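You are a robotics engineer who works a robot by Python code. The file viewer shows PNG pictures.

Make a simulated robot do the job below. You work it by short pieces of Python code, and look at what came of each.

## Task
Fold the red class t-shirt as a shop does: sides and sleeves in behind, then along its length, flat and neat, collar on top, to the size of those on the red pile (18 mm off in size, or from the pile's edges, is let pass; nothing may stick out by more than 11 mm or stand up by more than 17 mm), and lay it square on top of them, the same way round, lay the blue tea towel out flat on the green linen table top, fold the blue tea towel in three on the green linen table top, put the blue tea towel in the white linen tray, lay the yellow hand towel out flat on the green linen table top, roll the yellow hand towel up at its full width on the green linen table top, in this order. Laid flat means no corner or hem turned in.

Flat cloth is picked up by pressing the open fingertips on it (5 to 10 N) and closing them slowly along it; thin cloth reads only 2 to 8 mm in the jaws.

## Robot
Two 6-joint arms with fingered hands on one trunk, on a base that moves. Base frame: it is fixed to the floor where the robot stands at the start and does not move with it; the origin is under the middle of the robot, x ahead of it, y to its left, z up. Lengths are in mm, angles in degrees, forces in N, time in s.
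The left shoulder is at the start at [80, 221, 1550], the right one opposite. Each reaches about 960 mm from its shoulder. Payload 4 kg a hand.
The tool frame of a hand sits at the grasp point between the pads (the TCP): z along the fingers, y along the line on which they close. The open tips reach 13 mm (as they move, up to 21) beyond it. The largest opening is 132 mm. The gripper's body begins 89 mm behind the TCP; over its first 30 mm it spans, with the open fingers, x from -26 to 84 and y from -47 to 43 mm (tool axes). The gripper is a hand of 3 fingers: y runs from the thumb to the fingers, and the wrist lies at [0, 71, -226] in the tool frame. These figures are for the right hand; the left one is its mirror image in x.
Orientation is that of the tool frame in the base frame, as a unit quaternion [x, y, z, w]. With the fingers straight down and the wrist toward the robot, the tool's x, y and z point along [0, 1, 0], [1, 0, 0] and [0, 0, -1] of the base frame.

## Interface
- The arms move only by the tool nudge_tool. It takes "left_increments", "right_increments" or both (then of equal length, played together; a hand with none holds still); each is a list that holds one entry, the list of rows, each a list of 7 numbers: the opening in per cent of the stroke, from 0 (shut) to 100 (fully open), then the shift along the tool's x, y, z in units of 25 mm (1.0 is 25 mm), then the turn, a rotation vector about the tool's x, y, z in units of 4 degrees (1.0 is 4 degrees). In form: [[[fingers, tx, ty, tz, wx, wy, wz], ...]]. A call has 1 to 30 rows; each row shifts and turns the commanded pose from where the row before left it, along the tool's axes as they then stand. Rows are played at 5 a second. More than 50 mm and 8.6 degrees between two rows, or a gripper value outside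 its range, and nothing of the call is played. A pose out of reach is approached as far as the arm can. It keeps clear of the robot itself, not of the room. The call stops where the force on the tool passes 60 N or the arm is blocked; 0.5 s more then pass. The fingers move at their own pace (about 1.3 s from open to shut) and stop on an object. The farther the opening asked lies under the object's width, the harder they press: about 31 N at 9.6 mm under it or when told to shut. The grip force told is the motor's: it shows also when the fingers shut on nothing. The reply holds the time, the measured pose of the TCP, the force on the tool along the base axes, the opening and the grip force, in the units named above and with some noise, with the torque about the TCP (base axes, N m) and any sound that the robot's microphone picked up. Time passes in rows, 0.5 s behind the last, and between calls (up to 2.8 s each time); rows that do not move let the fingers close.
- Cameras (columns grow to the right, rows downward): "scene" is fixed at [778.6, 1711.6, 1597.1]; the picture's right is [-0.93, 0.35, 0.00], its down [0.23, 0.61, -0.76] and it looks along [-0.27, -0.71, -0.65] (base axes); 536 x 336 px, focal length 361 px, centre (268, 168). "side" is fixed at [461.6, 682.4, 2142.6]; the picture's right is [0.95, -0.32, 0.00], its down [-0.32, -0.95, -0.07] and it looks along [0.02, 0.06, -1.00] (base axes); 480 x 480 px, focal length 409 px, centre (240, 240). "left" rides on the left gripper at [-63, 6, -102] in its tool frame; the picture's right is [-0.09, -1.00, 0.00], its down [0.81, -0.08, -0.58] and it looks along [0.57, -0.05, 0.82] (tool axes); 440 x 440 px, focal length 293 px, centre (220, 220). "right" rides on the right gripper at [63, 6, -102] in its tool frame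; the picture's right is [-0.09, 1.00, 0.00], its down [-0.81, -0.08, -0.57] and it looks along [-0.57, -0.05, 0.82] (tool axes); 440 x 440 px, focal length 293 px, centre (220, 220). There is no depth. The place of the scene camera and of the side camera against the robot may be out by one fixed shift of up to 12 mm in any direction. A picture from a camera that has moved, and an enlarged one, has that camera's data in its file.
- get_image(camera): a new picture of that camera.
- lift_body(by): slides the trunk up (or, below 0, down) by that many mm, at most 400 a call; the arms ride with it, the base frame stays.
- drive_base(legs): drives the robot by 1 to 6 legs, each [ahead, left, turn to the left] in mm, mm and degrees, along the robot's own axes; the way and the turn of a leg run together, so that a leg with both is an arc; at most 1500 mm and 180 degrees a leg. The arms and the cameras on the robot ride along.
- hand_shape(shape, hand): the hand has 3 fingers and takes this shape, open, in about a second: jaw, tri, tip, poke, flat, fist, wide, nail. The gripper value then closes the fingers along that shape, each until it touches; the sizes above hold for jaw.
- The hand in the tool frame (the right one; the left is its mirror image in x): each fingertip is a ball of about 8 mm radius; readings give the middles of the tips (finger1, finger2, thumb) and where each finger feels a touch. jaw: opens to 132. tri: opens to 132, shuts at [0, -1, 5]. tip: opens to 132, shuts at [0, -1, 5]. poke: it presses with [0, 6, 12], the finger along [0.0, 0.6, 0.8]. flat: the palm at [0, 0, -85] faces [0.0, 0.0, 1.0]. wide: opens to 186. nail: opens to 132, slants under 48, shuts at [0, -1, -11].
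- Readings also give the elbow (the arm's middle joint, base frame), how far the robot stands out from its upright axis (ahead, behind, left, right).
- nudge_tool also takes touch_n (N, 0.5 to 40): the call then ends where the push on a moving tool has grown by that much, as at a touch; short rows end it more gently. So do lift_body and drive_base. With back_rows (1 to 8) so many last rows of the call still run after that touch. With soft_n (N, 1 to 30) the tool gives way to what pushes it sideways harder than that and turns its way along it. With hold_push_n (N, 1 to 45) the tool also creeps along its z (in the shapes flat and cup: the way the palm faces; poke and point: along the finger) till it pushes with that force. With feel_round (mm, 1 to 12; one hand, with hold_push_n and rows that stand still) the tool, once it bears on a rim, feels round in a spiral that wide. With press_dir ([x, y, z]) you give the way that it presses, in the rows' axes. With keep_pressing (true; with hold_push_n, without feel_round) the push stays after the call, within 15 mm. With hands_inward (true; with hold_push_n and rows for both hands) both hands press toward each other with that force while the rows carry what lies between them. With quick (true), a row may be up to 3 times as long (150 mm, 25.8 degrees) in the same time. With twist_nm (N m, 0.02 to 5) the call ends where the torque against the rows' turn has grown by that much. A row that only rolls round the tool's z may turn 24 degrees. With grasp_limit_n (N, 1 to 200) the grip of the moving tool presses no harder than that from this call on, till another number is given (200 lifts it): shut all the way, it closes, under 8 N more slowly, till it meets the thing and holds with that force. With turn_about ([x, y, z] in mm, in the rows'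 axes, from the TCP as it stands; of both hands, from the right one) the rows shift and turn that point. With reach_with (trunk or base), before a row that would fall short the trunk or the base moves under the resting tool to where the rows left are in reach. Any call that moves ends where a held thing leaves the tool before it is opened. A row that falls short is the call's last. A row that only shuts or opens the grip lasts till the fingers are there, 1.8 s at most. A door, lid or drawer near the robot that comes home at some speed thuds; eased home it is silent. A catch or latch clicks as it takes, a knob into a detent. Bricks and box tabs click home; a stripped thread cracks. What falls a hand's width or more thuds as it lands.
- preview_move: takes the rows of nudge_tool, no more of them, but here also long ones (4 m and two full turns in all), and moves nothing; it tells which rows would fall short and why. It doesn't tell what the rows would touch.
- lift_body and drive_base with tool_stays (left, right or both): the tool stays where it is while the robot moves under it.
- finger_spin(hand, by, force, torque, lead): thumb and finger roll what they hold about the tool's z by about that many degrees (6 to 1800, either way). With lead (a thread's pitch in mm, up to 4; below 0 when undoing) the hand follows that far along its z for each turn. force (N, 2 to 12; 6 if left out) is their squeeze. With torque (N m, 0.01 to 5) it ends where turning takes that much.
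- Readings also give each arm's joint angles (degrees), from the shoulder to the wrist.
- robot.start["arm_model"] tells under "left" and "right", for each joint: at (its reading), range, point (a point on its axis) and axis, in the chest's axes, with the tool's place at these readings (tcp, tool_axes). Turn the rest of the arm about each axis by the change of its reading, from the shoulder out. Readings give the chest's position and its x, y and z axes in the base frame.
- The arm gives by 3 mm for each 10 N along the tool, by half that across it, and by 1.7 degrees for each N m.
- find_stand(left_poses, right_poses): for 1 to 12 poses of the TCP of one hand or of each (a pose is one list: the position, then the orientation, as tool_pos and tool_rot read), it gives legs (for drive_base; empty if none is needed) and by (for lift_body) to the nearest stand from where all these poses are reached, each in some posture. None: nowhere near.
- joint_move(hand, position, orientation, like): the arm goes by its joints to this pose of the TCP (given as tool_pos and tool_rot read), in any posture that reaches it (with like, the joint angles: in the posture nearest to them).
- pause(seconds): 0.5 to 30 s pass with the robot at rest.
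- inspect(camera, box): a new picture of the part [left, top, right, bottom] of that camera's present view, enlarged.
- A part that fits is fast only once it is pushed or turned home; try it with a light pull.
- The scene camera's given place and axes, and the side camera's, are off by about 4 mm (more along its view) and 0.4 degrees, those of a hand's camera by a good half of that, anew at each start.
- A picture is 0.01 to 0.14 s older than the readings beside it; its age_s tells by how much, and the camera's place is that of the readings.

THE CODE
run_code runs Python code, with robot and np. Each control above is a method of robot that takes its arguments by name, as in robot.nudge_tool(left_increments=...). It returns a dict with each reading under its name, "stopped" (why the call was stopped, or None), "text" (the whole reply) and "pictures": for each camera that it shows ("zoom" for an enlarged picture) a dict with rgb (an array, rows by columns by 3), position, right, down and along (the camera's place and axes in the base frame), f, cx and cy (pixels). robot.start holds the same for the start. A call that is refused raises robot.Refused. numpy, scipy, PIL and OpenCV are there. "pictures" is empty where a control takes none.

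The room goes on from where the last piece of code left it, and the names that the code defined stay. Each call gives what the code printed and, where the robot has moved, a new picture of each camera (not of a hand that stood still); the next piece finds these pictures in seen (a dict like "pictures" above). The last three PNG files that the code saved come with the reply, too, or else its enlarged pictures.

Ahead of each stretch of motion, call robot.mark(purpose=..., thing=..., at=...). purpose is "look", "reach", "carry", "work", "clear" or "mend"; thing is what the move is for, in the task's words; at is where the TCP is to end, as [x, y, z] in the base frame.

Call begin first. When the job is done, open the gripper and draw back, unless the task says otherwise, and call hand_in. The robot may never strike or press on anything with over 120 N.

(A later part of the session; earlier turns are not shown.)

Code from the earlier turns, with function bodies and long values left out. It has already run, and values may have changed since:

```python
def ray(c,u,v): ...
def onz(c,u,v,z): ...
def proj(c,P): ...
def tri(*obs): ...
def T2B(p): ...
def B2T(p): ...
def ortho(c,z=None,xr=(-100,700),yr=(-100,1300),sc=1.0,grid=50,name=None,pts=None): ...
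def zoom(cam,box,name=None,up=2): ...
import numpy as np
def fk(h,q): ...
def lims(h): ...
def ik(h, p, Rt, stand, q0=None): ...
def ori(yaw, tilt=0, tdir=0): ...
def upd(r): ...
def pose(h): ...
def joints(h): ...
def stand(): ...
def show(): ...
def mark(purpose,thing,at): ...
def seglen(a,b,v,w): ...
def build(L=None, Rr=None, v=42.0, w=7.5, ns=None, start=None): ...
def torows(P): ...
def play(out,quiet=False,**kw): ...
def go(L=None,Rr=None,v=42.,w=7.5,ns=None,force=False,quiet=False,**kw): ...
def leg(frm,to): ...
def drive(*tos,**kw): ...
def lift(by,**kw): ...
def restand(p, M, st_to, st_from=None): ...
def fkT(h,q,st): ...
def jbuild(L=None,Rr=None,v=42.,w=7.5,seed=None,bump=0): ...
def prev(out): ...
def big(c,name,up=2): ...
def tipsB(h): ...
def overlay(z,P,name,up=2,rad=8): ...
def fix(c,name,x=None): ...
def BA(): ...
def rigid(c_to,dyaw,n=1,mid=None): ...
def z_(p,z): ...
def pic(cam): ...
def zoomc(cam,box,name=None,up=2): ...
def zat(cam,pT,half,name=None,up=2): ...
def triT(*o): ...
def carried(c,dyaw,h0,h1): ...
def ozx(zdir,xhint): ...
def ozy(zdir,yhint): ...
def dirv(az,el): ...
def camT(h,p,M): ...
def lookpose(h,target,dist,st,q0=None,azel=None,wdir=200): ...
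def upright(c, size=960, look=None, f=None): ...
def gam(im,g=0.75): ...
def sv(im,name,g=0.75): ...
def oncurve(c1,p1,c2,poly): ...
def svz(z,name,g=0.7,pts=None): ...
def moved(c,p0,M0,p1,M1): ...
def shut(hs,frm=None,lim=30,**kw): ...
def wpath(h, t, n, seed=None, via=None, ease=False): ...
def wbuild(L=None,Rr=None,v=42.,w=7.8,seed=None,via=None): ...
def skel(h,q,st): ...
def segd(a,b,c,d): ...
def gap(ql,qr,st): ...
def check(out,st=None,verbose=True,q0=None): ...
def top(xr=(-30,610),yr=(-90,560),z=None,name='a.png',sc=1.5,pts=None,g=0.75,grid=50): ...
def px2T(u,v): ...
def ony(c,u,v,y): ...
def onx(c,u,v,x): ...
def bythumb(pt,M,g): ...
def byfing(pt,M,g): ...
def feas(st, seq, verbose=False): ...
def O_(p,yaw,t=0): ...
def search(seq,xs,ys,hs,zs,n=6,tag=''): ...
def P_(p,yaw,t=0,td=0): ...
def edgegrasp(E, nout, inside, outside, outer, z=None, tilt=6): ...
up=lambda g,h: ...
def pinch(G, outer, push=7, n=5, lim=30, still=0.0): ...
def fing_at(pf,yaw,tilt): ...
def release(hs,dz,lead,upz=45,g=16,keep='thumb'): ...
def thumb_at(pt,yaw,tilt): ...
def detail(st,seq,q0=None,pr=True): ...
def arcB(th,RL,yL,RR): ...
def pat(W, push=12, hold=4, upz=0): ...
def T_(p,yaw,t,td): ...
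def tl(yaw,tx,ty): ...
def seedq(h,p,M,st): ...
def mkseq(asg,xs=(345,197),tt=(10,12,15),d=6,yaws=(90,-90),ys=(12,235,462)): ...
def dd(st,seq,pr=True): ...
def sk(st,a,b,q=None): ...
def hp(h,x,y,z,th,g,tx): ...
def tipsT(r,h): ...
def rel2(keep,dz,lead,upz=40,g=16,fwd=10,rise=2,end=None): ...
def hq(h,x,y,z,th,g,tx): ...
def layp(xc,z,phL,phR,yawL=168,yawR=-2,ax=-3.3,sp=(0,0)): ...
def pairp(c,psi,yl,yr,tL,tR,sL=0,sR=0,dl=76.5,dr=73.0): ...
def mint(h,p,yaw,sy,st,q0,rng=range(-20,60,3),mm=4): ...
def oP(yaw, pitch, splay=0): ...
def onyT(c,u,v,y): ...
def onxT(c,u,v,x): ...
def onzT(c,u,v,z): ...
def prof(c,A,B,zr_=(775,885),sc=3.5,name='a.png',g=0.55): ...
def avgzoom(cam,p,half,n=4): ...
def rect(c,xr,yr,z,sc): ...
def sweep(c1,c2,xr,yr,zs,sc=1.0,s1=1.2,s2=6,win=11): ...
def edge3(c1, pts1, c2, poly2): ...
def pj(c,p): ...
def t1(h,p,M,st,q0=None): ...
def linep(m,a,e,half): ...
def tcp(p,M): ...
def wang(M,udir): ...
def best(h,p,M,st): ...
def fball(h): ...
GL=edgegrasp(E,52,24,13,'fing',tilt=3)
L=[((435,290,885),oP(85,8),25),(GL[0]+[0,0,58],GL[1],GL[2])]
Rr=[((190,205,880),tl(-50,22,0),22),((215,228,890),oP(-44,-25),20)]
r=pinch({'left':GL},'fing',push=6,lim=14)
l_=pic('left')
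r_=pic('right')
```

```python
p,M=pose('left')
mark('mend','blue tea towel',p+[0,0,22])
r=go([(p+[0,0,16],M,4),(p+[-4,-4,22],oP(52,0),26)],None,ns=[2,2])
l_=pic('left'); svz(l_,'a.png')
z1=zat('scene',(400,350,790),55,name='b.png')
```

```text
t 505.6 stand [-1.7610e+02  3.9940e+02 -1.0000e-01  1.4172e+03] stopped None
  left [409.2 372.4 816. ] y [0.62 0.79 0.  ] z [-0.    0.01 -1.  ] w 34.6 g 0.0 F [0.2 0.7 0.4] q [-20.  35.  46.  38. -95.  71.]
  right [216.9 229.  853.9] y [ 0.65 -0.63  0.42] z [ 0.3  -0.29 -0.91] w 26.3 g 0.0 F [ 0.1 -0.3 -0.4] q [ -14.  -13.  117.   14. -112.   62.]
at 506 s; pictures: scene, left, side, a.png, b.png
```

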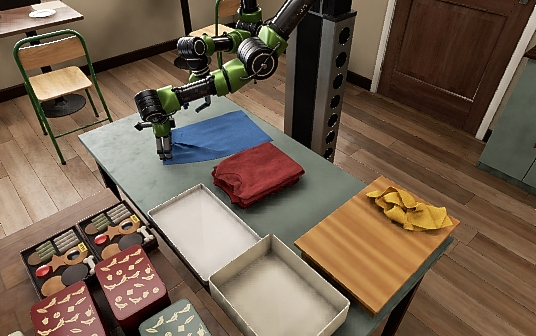

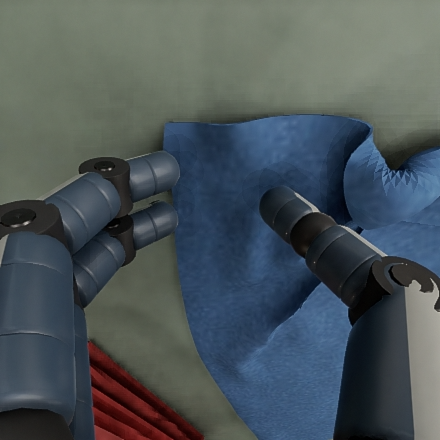

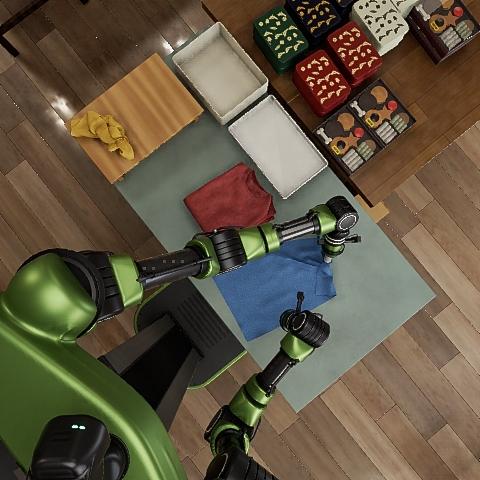

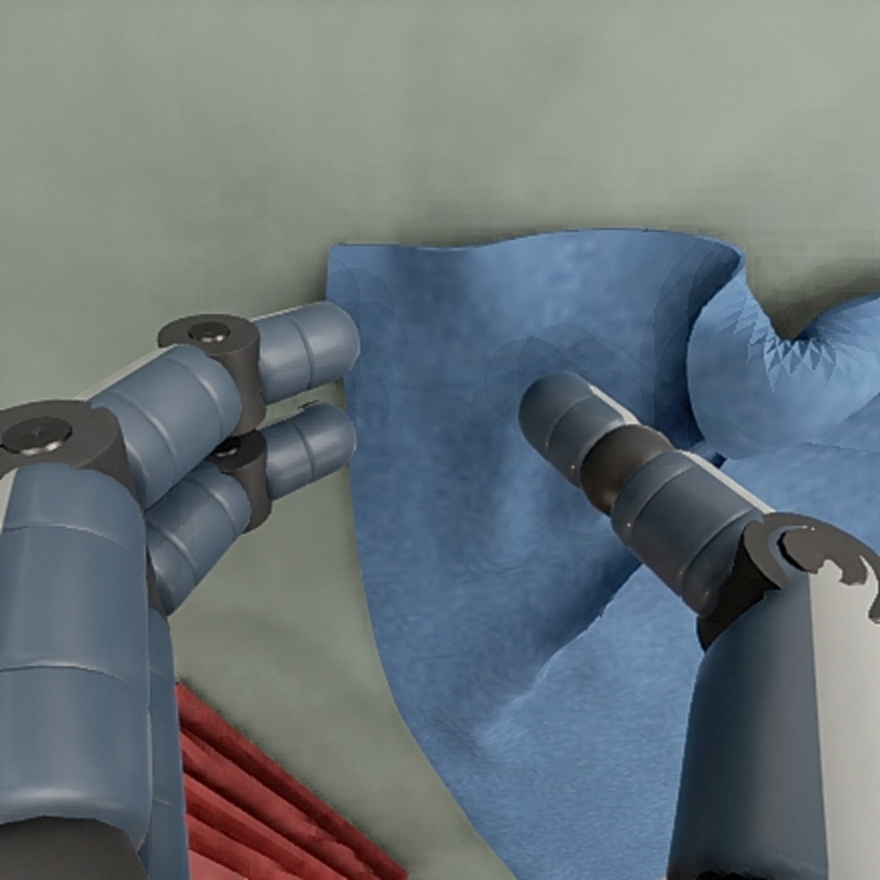

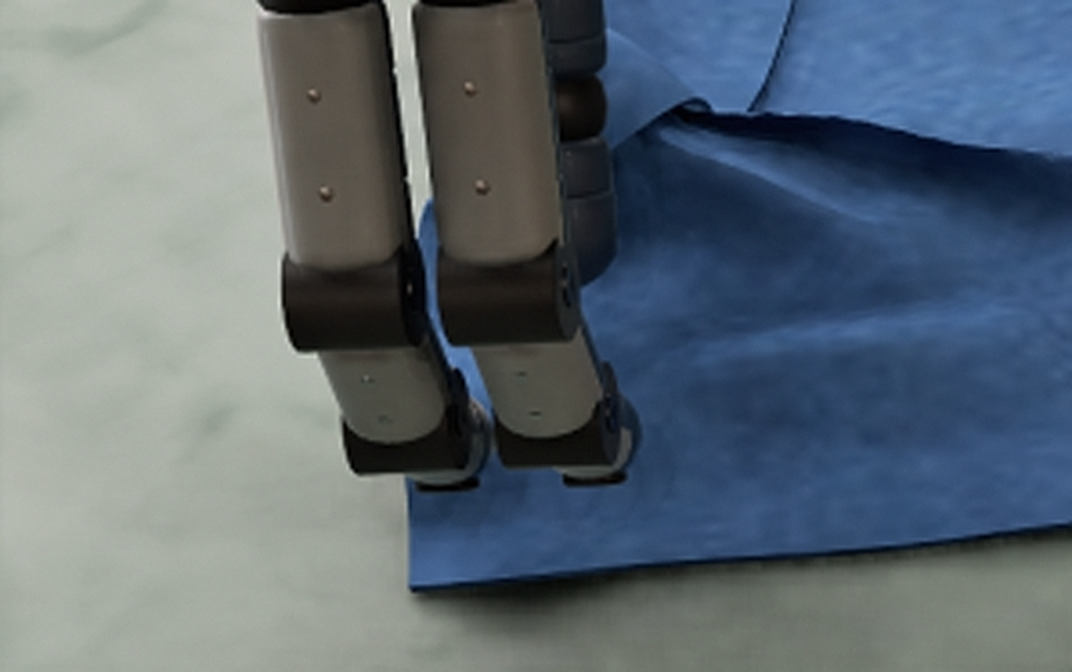

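```python
print(triT((l_,330,245),(z1,411,590)))
print(edge3(z1,[(500,582),(600,572),(700,565),(800,553),(900,542),(1050,525)],l_,[(330,245),(326,290),(345,390),(352,480),(362,570),(378,650),(400,710),(445,780),(515,878)]))
print(edge3(z1,[(410,540),(408,490)],l_,[(330,245),(400,246),(470,247),(540,235),(620,229),(700,235),(740,250)]))
print(tipsT(r,'left'))
```

```text
(array([444.2, 380.1, 781.4]), [0.2, 0.2])
[(array([432.8, 389.2, 782.6]), [0.0, 0.0]), (array([419.4, 396.7, 781.7]), [0.2, 0.2]), (array([406. , 405.1, 781.1]), [0.1, 0.1]), (array([392.8, 413.7, 781.5]), [0.1, 0.1]), (array([379.5, 422.4, 781.7]), [0.1, 0.1]), (array([359.4, 435.2, 782. ]), [0.2, 0.2])]
[(array([438.2, 370.2, 782.4]), [0.0, 0.0]), (array([433.2, 361.2, 784.5]), [0.0, 0.0])]
[array([434.2, 384.4, 811.2]), array([415. , 398.3, 811.3]), array([393.2, 352.6, 812.4])]
at 506 s; pictures: none, as the robot has not moved
```

```python
GL=edgegrasp((425,392.5),55,43,7,'fing',tilt=1); print(GL[0],GL[2])
mark('mend','blue tea towel',GL[0])
r=pinch({'left':GL},'fing',push=7,n=7,lim=14,still=0.4)
z2=zoomc('left',(130,100,350,320),name='a.png')
```

```text
[414.72067045 377.81959599 794.49931463] 25.757575757575758
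t 509.7 stand [-1.7610e+02  3.9950e+02 -1.0000e-01  1.4163e+03] stopped None
  left [413.3 369.4 792.9] y [ 0.57  0.82 -0.01] z [-0.   -0.02 -1.  ] w 9.8 g 13.2 F [0.4 1.4 6.9] q [-19.  36.  40.  39. -89.  69.]
  right [216.7 229.2 854. ] y [ 0.65 -0.63  0.42] z [ 0.3  -0.29 -0.91] w 26.3 g 0.1 F [-0.2  0.1  0.7] q [ -14.  -13.  117.   14. -112.   62.]
left [[-11.9, 10.3, 3.9], [11.7, 8.9, 2.7], [-0.2, -5.4, 0.2]] [[-8.8, 8.0, 13.7], None, None]
at 510 s; pictures: scene, left, side, a.png
```

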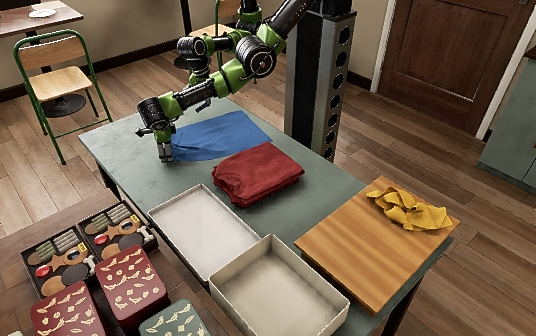

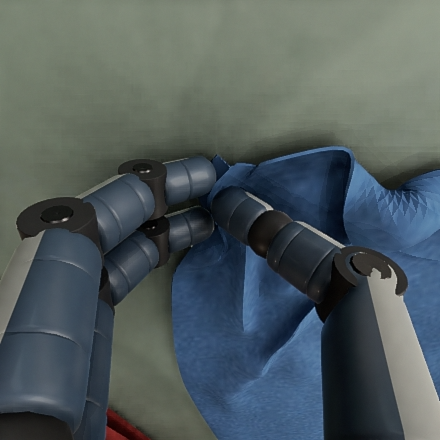

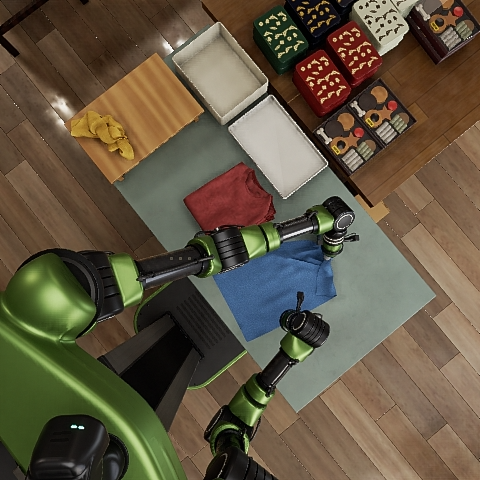

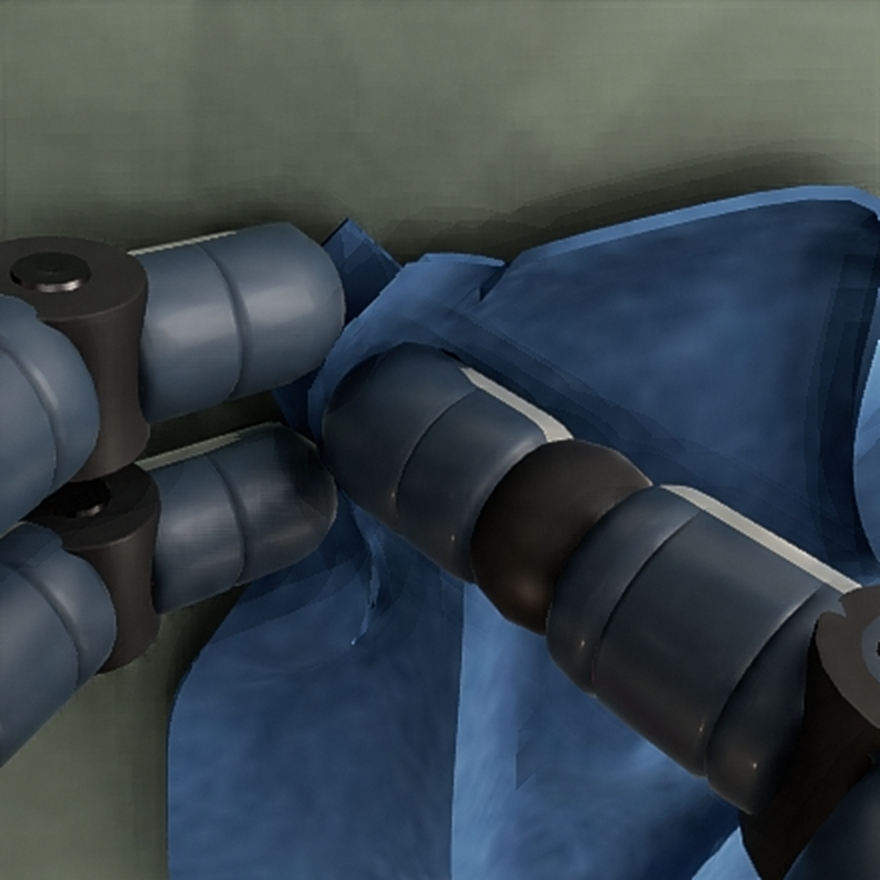

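```python
r=upd(robot.nudge_tool(left_increments=[[[0,0,0,0,0,0,0]]*3],hold_push_n=4,grasp_limit_n=30)); show(); print(r['left_fingertips'])
p,M=pose('left')
mark('mend','blue tea towel',(415,400,850))
r=go([(p+[0,0,20],M,0),(p+[0,30,55],oP(60,0,-4),0)],None,v=15)
print(r['left_fingertips'])
z2=zoomc('left',(130,100,350,320),name='a.png')
zs=zat('scene',(350,330,810),110,name='b.png')
```

```text
t 510.5 stand [-1.7610e+02  3.9940e+02 -1.0000e-01  1.4152e+03] stopped None
  left [410.6 368.5 792. ] y [ 0.58  0.82 -0.02] z [-0.   -0.02 -1.  ] w 8.2 g 30.0 F [0.7 0.1 5.6] q [-19.  36.  40.  39. -89.  69.]
  right [216.9 229.  853.9] y [ 0.65 -0.63  0.42] z [ 0.3  -0.29 -0.91] w 26.3 g 0.1 F [-0.3  0.  -0.1] q [ -14.  -13.  117.   14. -112.   62.]
[[-11.7, 9.0, 3.6], [11.7, 6.7, 2.9], [0.5, -4.0, -0.3]]
t 512.3 stand [-1.7610e+02  3.9950e+02 -1.0000e-01  1.4152e+03] stopped None
  left [409.2 398.5 844.8] y [ 0.5   0.87 -0.  ] z [ 0.06 -0.04 -1.  ] w 6.7 g 29.7 F [-0.1  0.6  0.3] q [-16.  26.  66.  40. -97.  78.]
  right [216.8 229.2 854. ] y [ 0.65 -0.63  0.42] z [ 0.3  -0.29 -0.91] w 26.3 g 0.0 F [-0.2 -0.2 -0.3] q [ -14.  -13.  117.   14. -112.   62.]
[[-12.3, 7.7, 2.8], [12.9, 5.8, 2.7], [0.0, -1.9, -0.7]]
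at 512 s; pictures: scene, left, side, a.png, b.png
```

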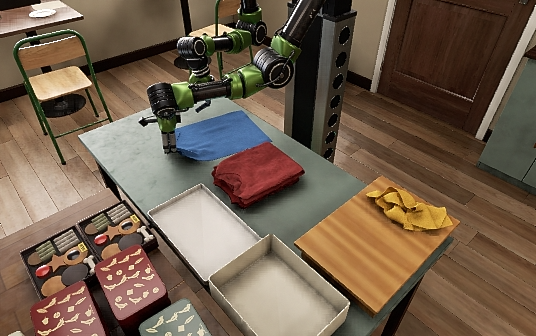

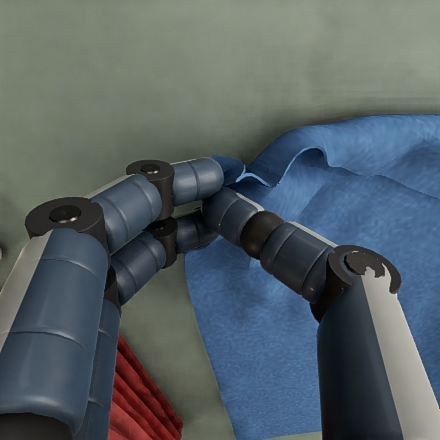

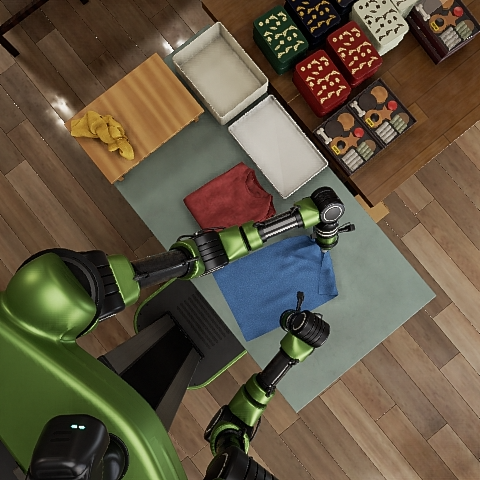

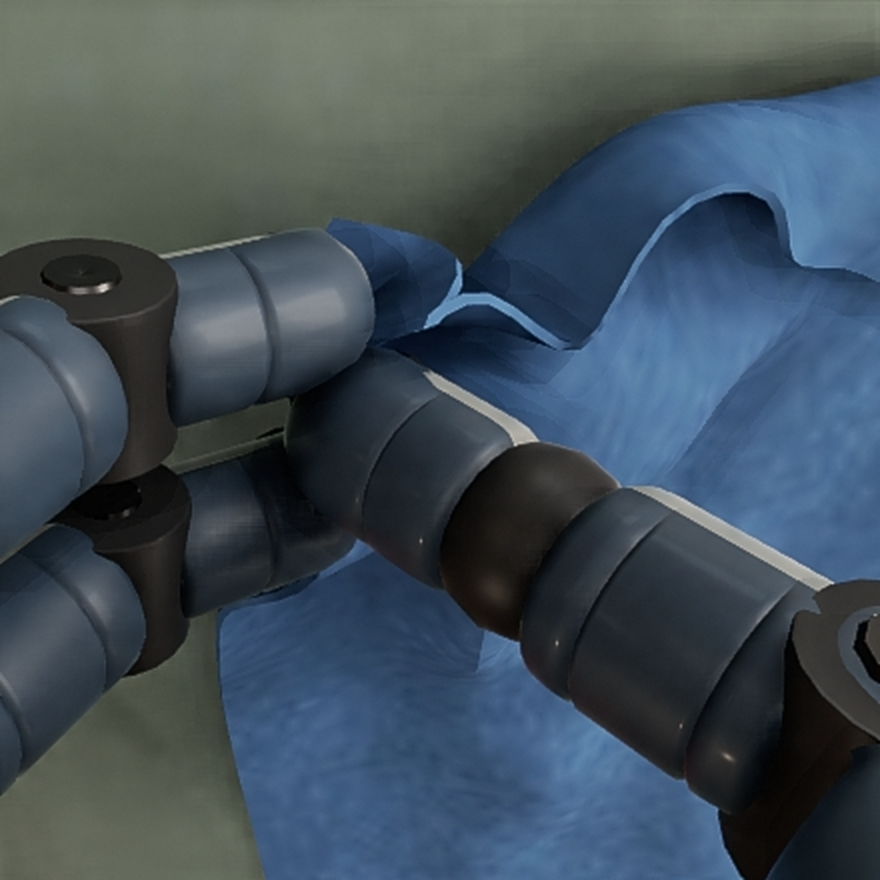

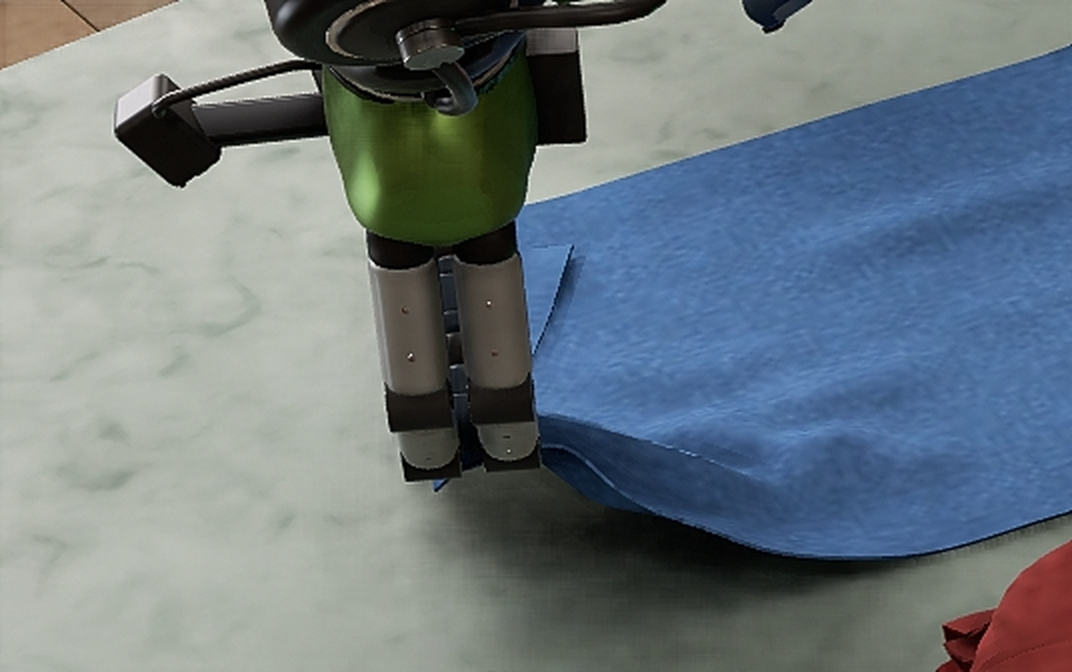

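```python
mark('mend','blue tea towel',(398,425,915))
r=go([((398,425,915),oP(62,0,-12),0)],None,v=18)
zs=zat('scene',(330,300,810),110,name='a.png')
zd=zat('side',(330,300,810),130,name='b.png')
l_=pic('left'); svz(l_,'c.png')
```

```text
t 513.8 stand [-1.7610e+02  3.9950e+02 -1.0000e-01  1.4152e+03] stopped None
  left [398.7 425.4 916.8] y [0.47 0.88 0.  ] z [ 0.18 -0.1  -0.98] w 5.9 g 30.5 F [ 0.2  0.6 -0.7] q [ -13.   19.   89.   43. -104.   83.]
  right [216.9 229.3 853.9] y [ 0.65 -0.63  0.42] z [ 0.3  -0.29 -0.91] w 26.3 g 0.0 F [-0.1 -0.1 -0.2] q [ -14.  -13.  117.   14. -112.   62.]
at 514 s; pictures: scene, left, side, a.png, b.png, c.png
```

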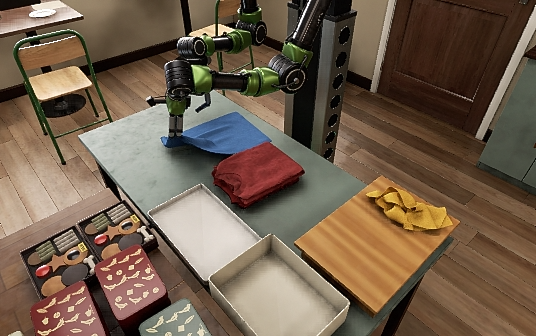

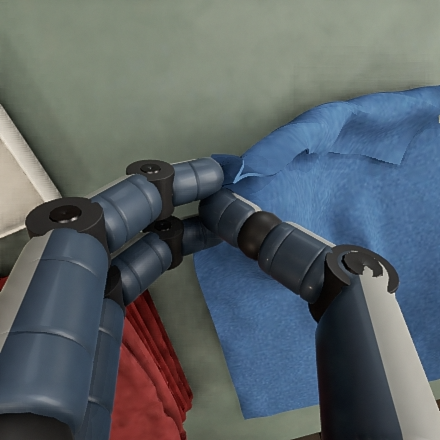

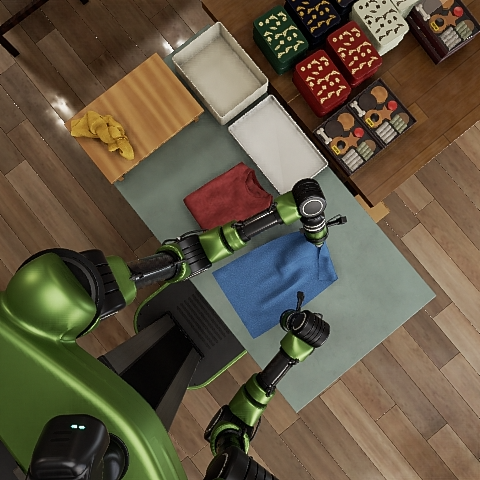

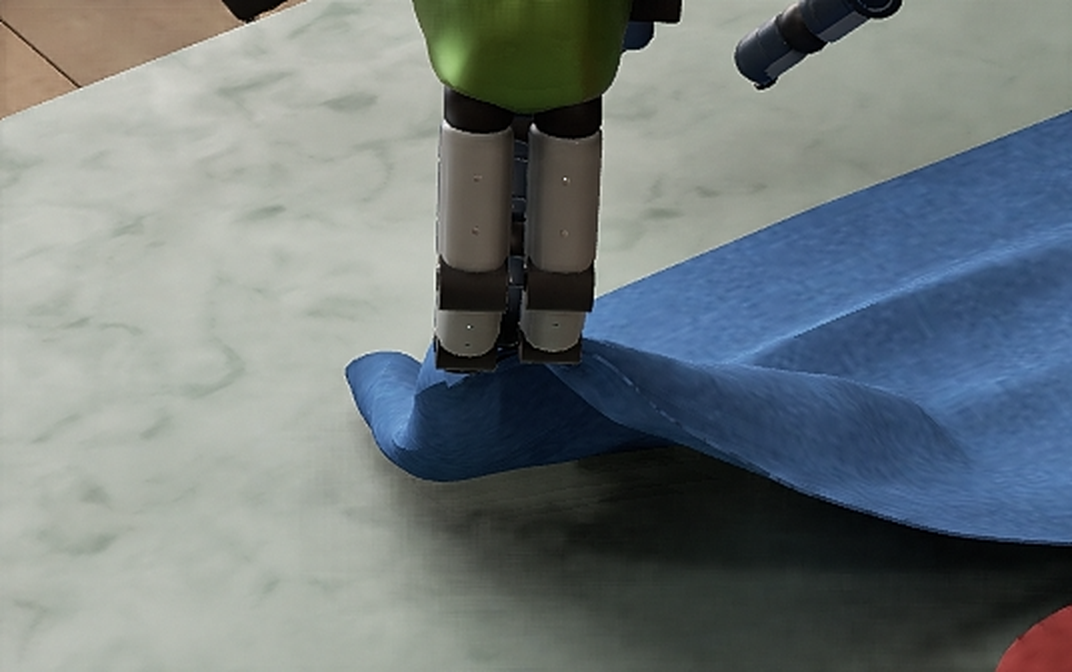

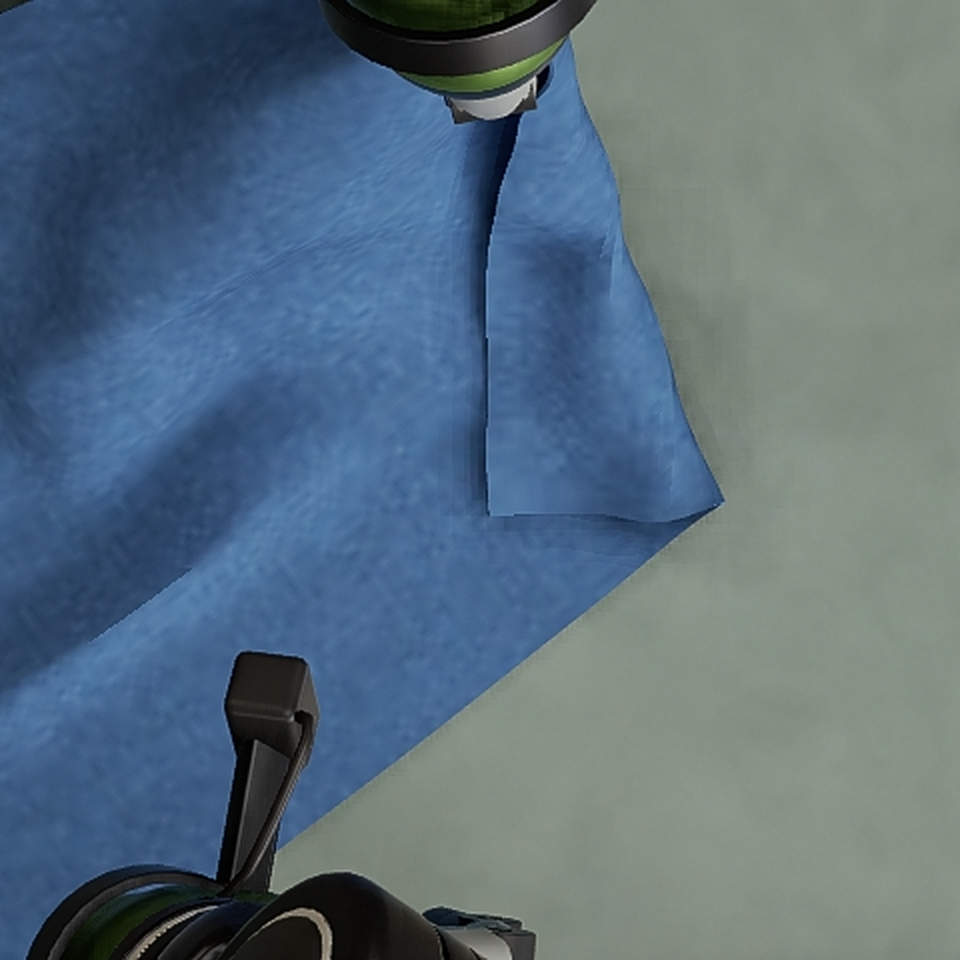

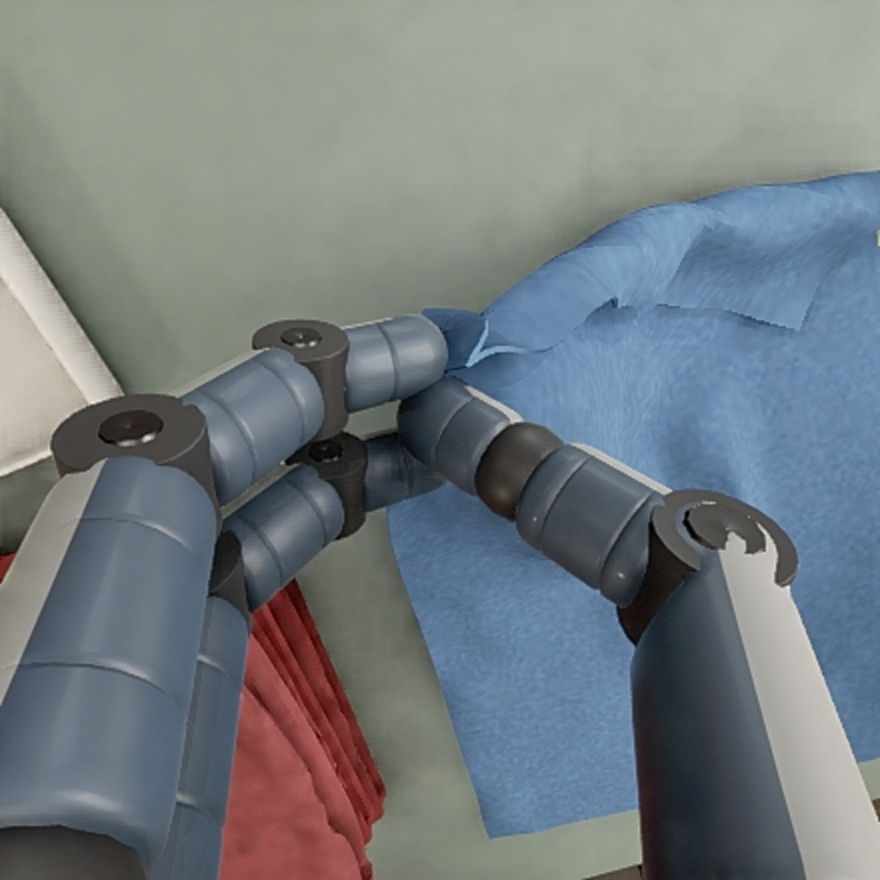

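```python
mark('mend','blue tea towel',(325,420,1040))
r=go([((360,422,985),tl(68,26,-6),0),((325,420,1040),tl(72,38,-8),0)],None,v=22)
zs=zat('scene',(320,350,880),150,name='a.png')
zd=zat('side',(300,350,850),190,name='b.png')
l_=pic('left'); svz(l_,'c.png')
```

```text
t 516.0 stand [-1.7610e+02  3.9950e+02 -1.0000e-01  1.4153e+03] stopped None
  left [ 324.6  418.5 1040.1] y [0.28 0.96 0.07] z [ 0.61 -0.12 -0.78] w 5.9 g 29.8 F [-0.6  0.9  0. ] q [-20.  -2. 130.  35. -90.  90.]
  right [217.1 229.3 853.8] y [ 0.65 -0.63  0.42] z [ 0.3  -0.29 -0.91] w 26.3 g 0.2 F [ 0.7 -0.4  0.6] q [ -14.  -13.  117.   14. -112.   62.]
at 517 s; pictures: scene, left, side, a.png, b.png, c.png
```

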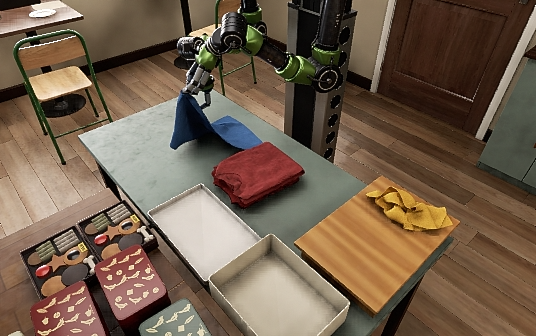

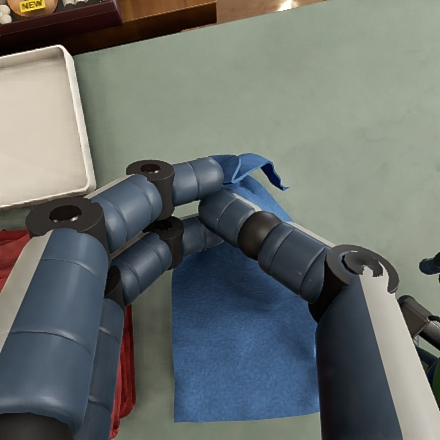

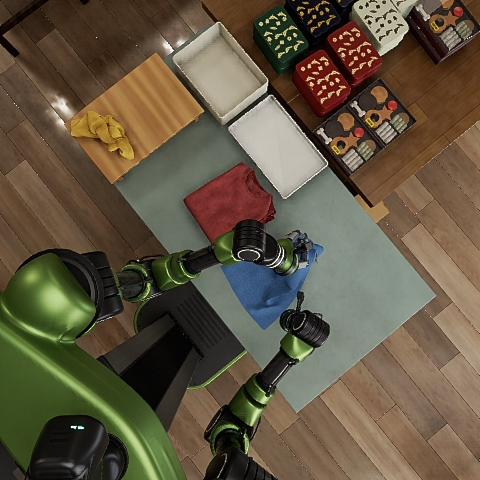

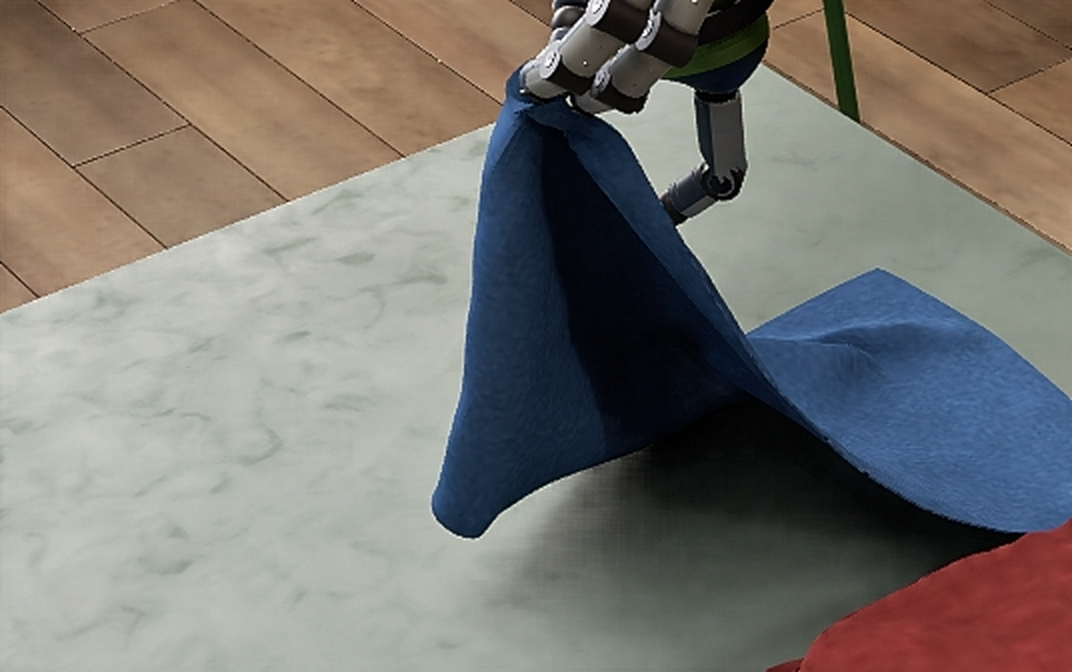

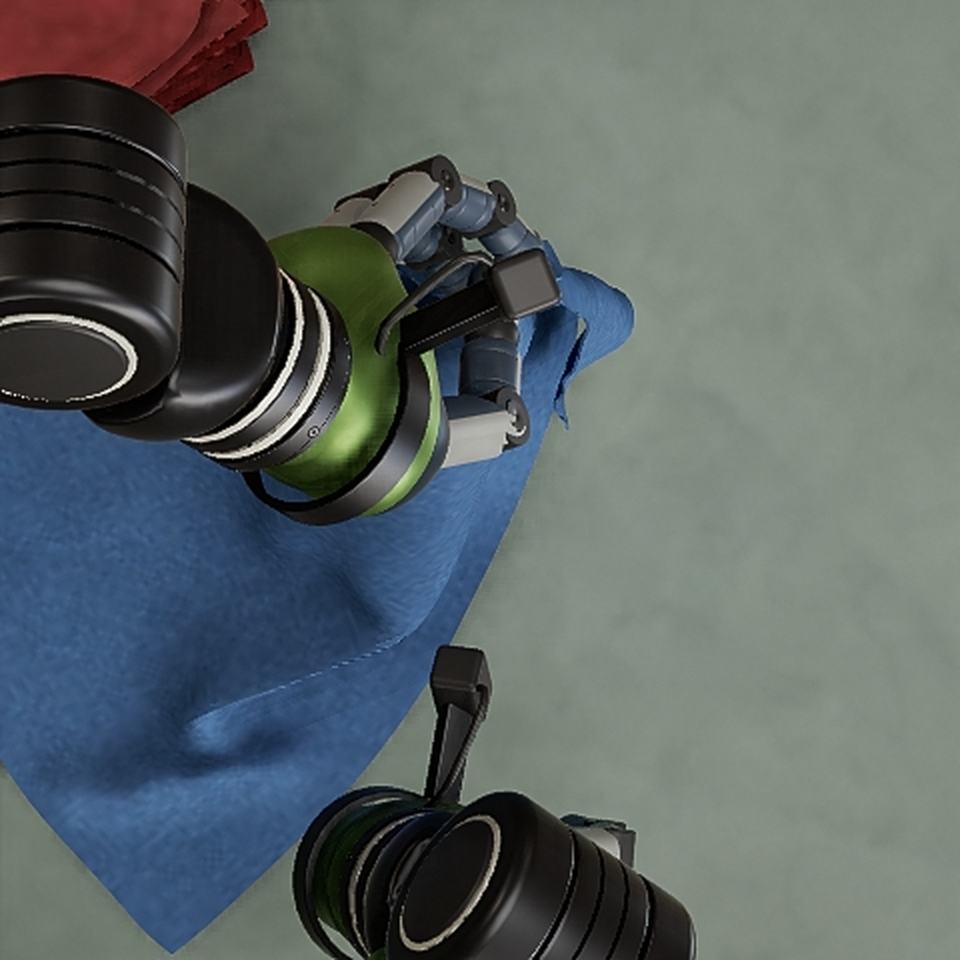

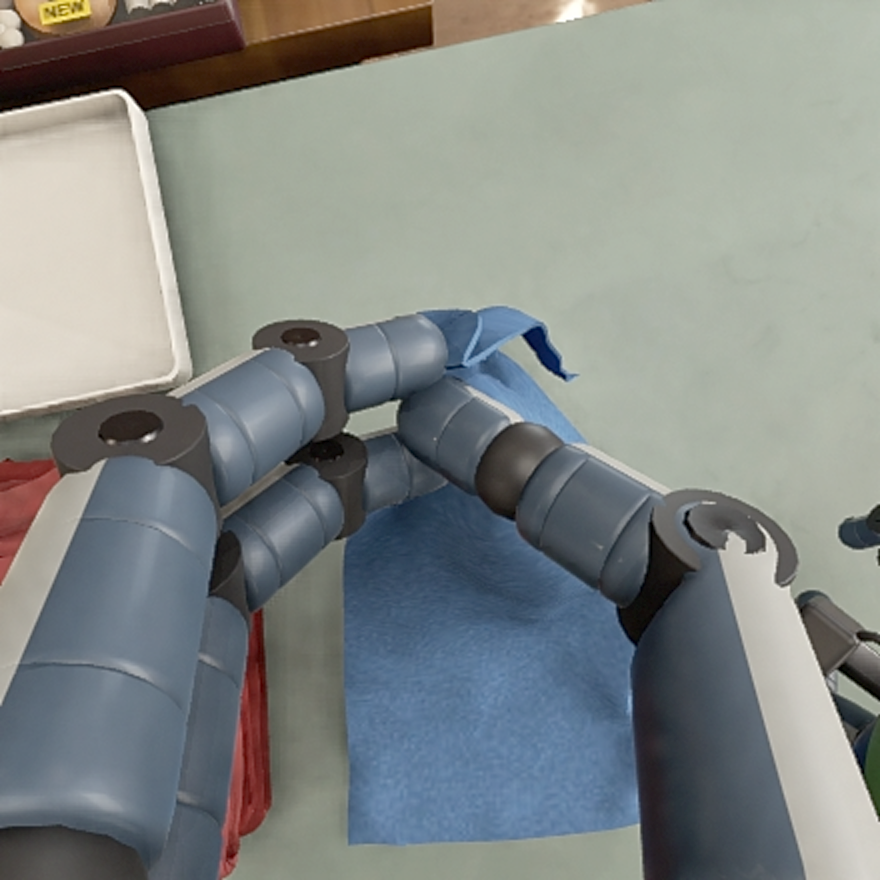

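```python
za=zat('side',(350,385,870),50,name='a.png')
zb=zoomc('left',(220,130,320,230),name='b.png')
print(triT((zd,566,430),(l_,578,377)))
print('lobe',triT((zd,633,312),(zs,440,515)))
print('C2',triT((zd,172,953),(zs,877,268)),'Cb',onzT(l_,349,844,782))
```

```text
(array([339.1, 348.9, 879.6]), [4.8, 4.8])
lobe (array([392.4, 364.7, 826. ]), [1.5, 1.5])
C2 (array([ 84.3, 273.9, 780.1]), [0.7, 0.7]) Cb [101.  527.2 782. ]
at 518 s; pictures: a.png, b.png
```

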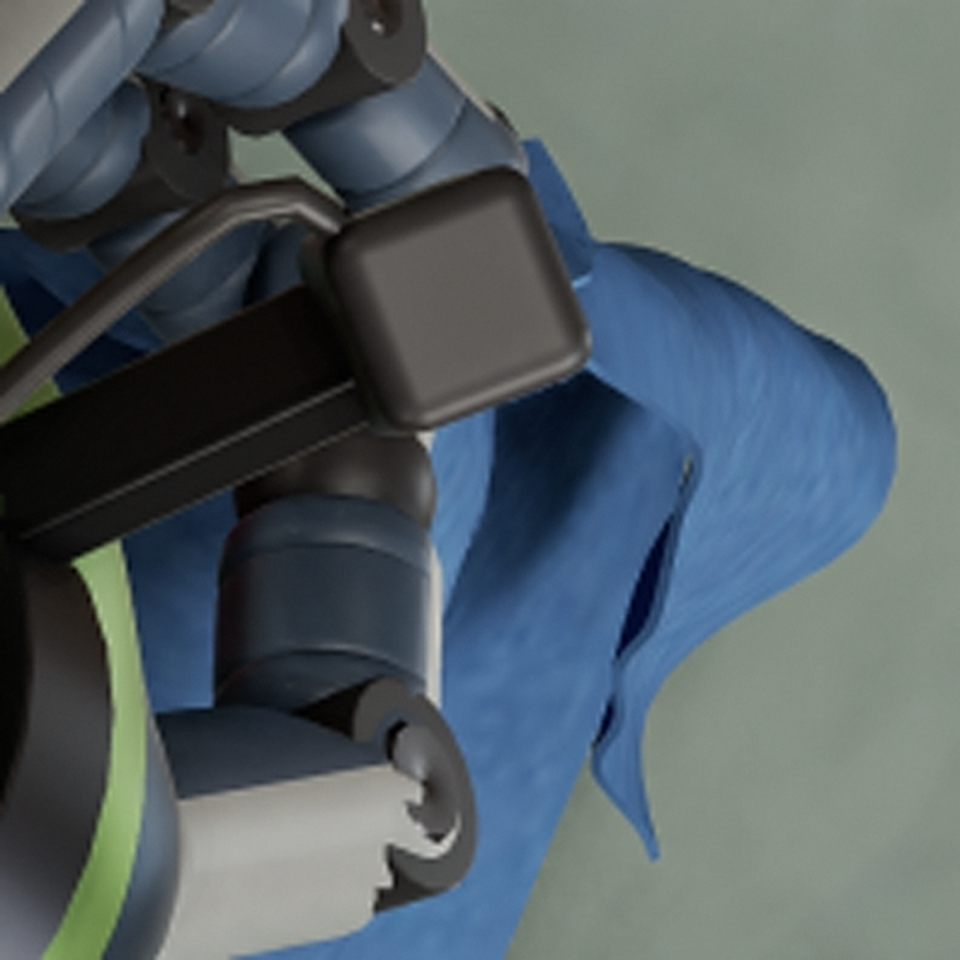

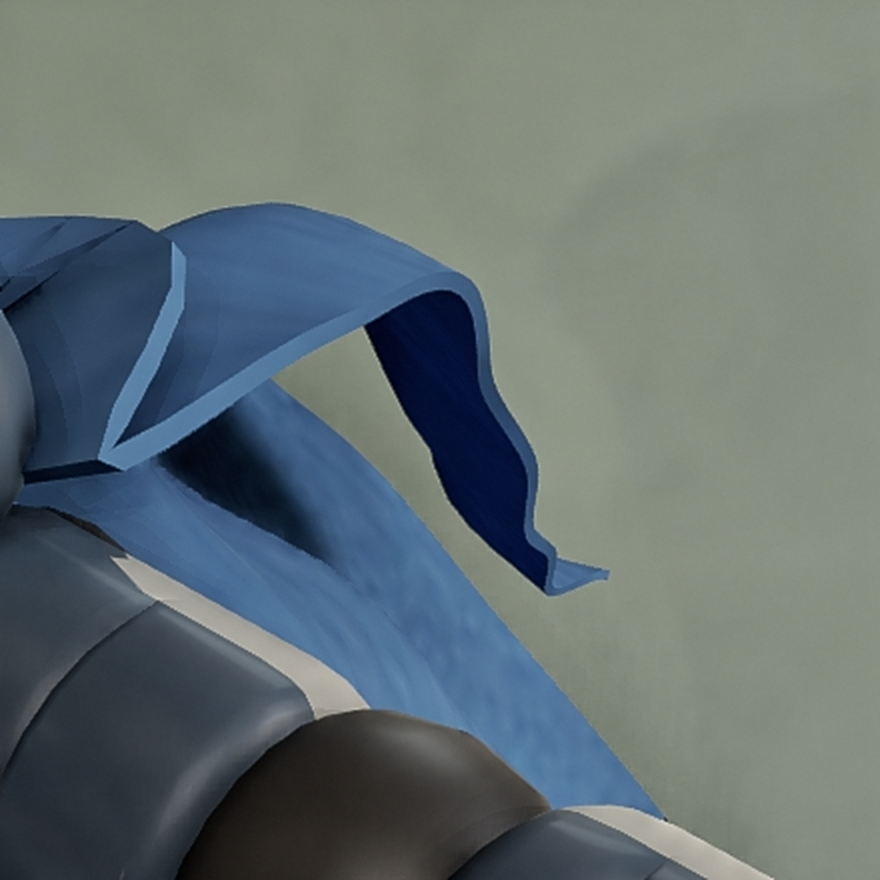

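```python
for z in (820,830,840,850): print(z,onzT(za,657,858,z),onzT(zb,607,575,z))
Mg=ori(-44,76,46)
pp=np.array([305,300,872.])
out=build(None,[((255,255,880),ori(-44,50,25),24),(pp,Mg,26)],v=30,w=7); check(out)
print(sk(tuple(stand()),pose('left')[:2],((352,350,858),Mg))[:2])
```

```text
820 [345.7 337.8 820. ] [343.2 334.3 820. ]
830 [344.3 339.  830. ] [342.3 336.8 830. ]
840 [342.8 340.1 840. ] [341.3 339.4 840. ]
850 [341.3 341.2 850. ] [340.3 341.9 850. ]
right rows 12 err (0, 0) margin (3, 0, [-15.0, -12.0, 116.0, 14.0, -112.0, 63.0]) jump 8 qend [ 15.  -8.  85.  77. -99.  -6.]
gap (105, 3, 4, 1)
([('l', 0, 17, [-19, -2, 130, 36, -90, 90]), ('r', 0, 26, [5, -2, 76, 79, -89, -6])], (114, 3, 4))
at 518 s; pictures: none, as the robot has not moved
```

```python
mark('mend','blue tea towel',(352,352,862))
r=play(out,quiet=True)
r_=pic('right'); svz(r_,'a.png')
za=zat('side',(340,345,860),60,name='b.png')
```

```text
at 521 s; pictures: scene, right, side, a.png, b.png
```

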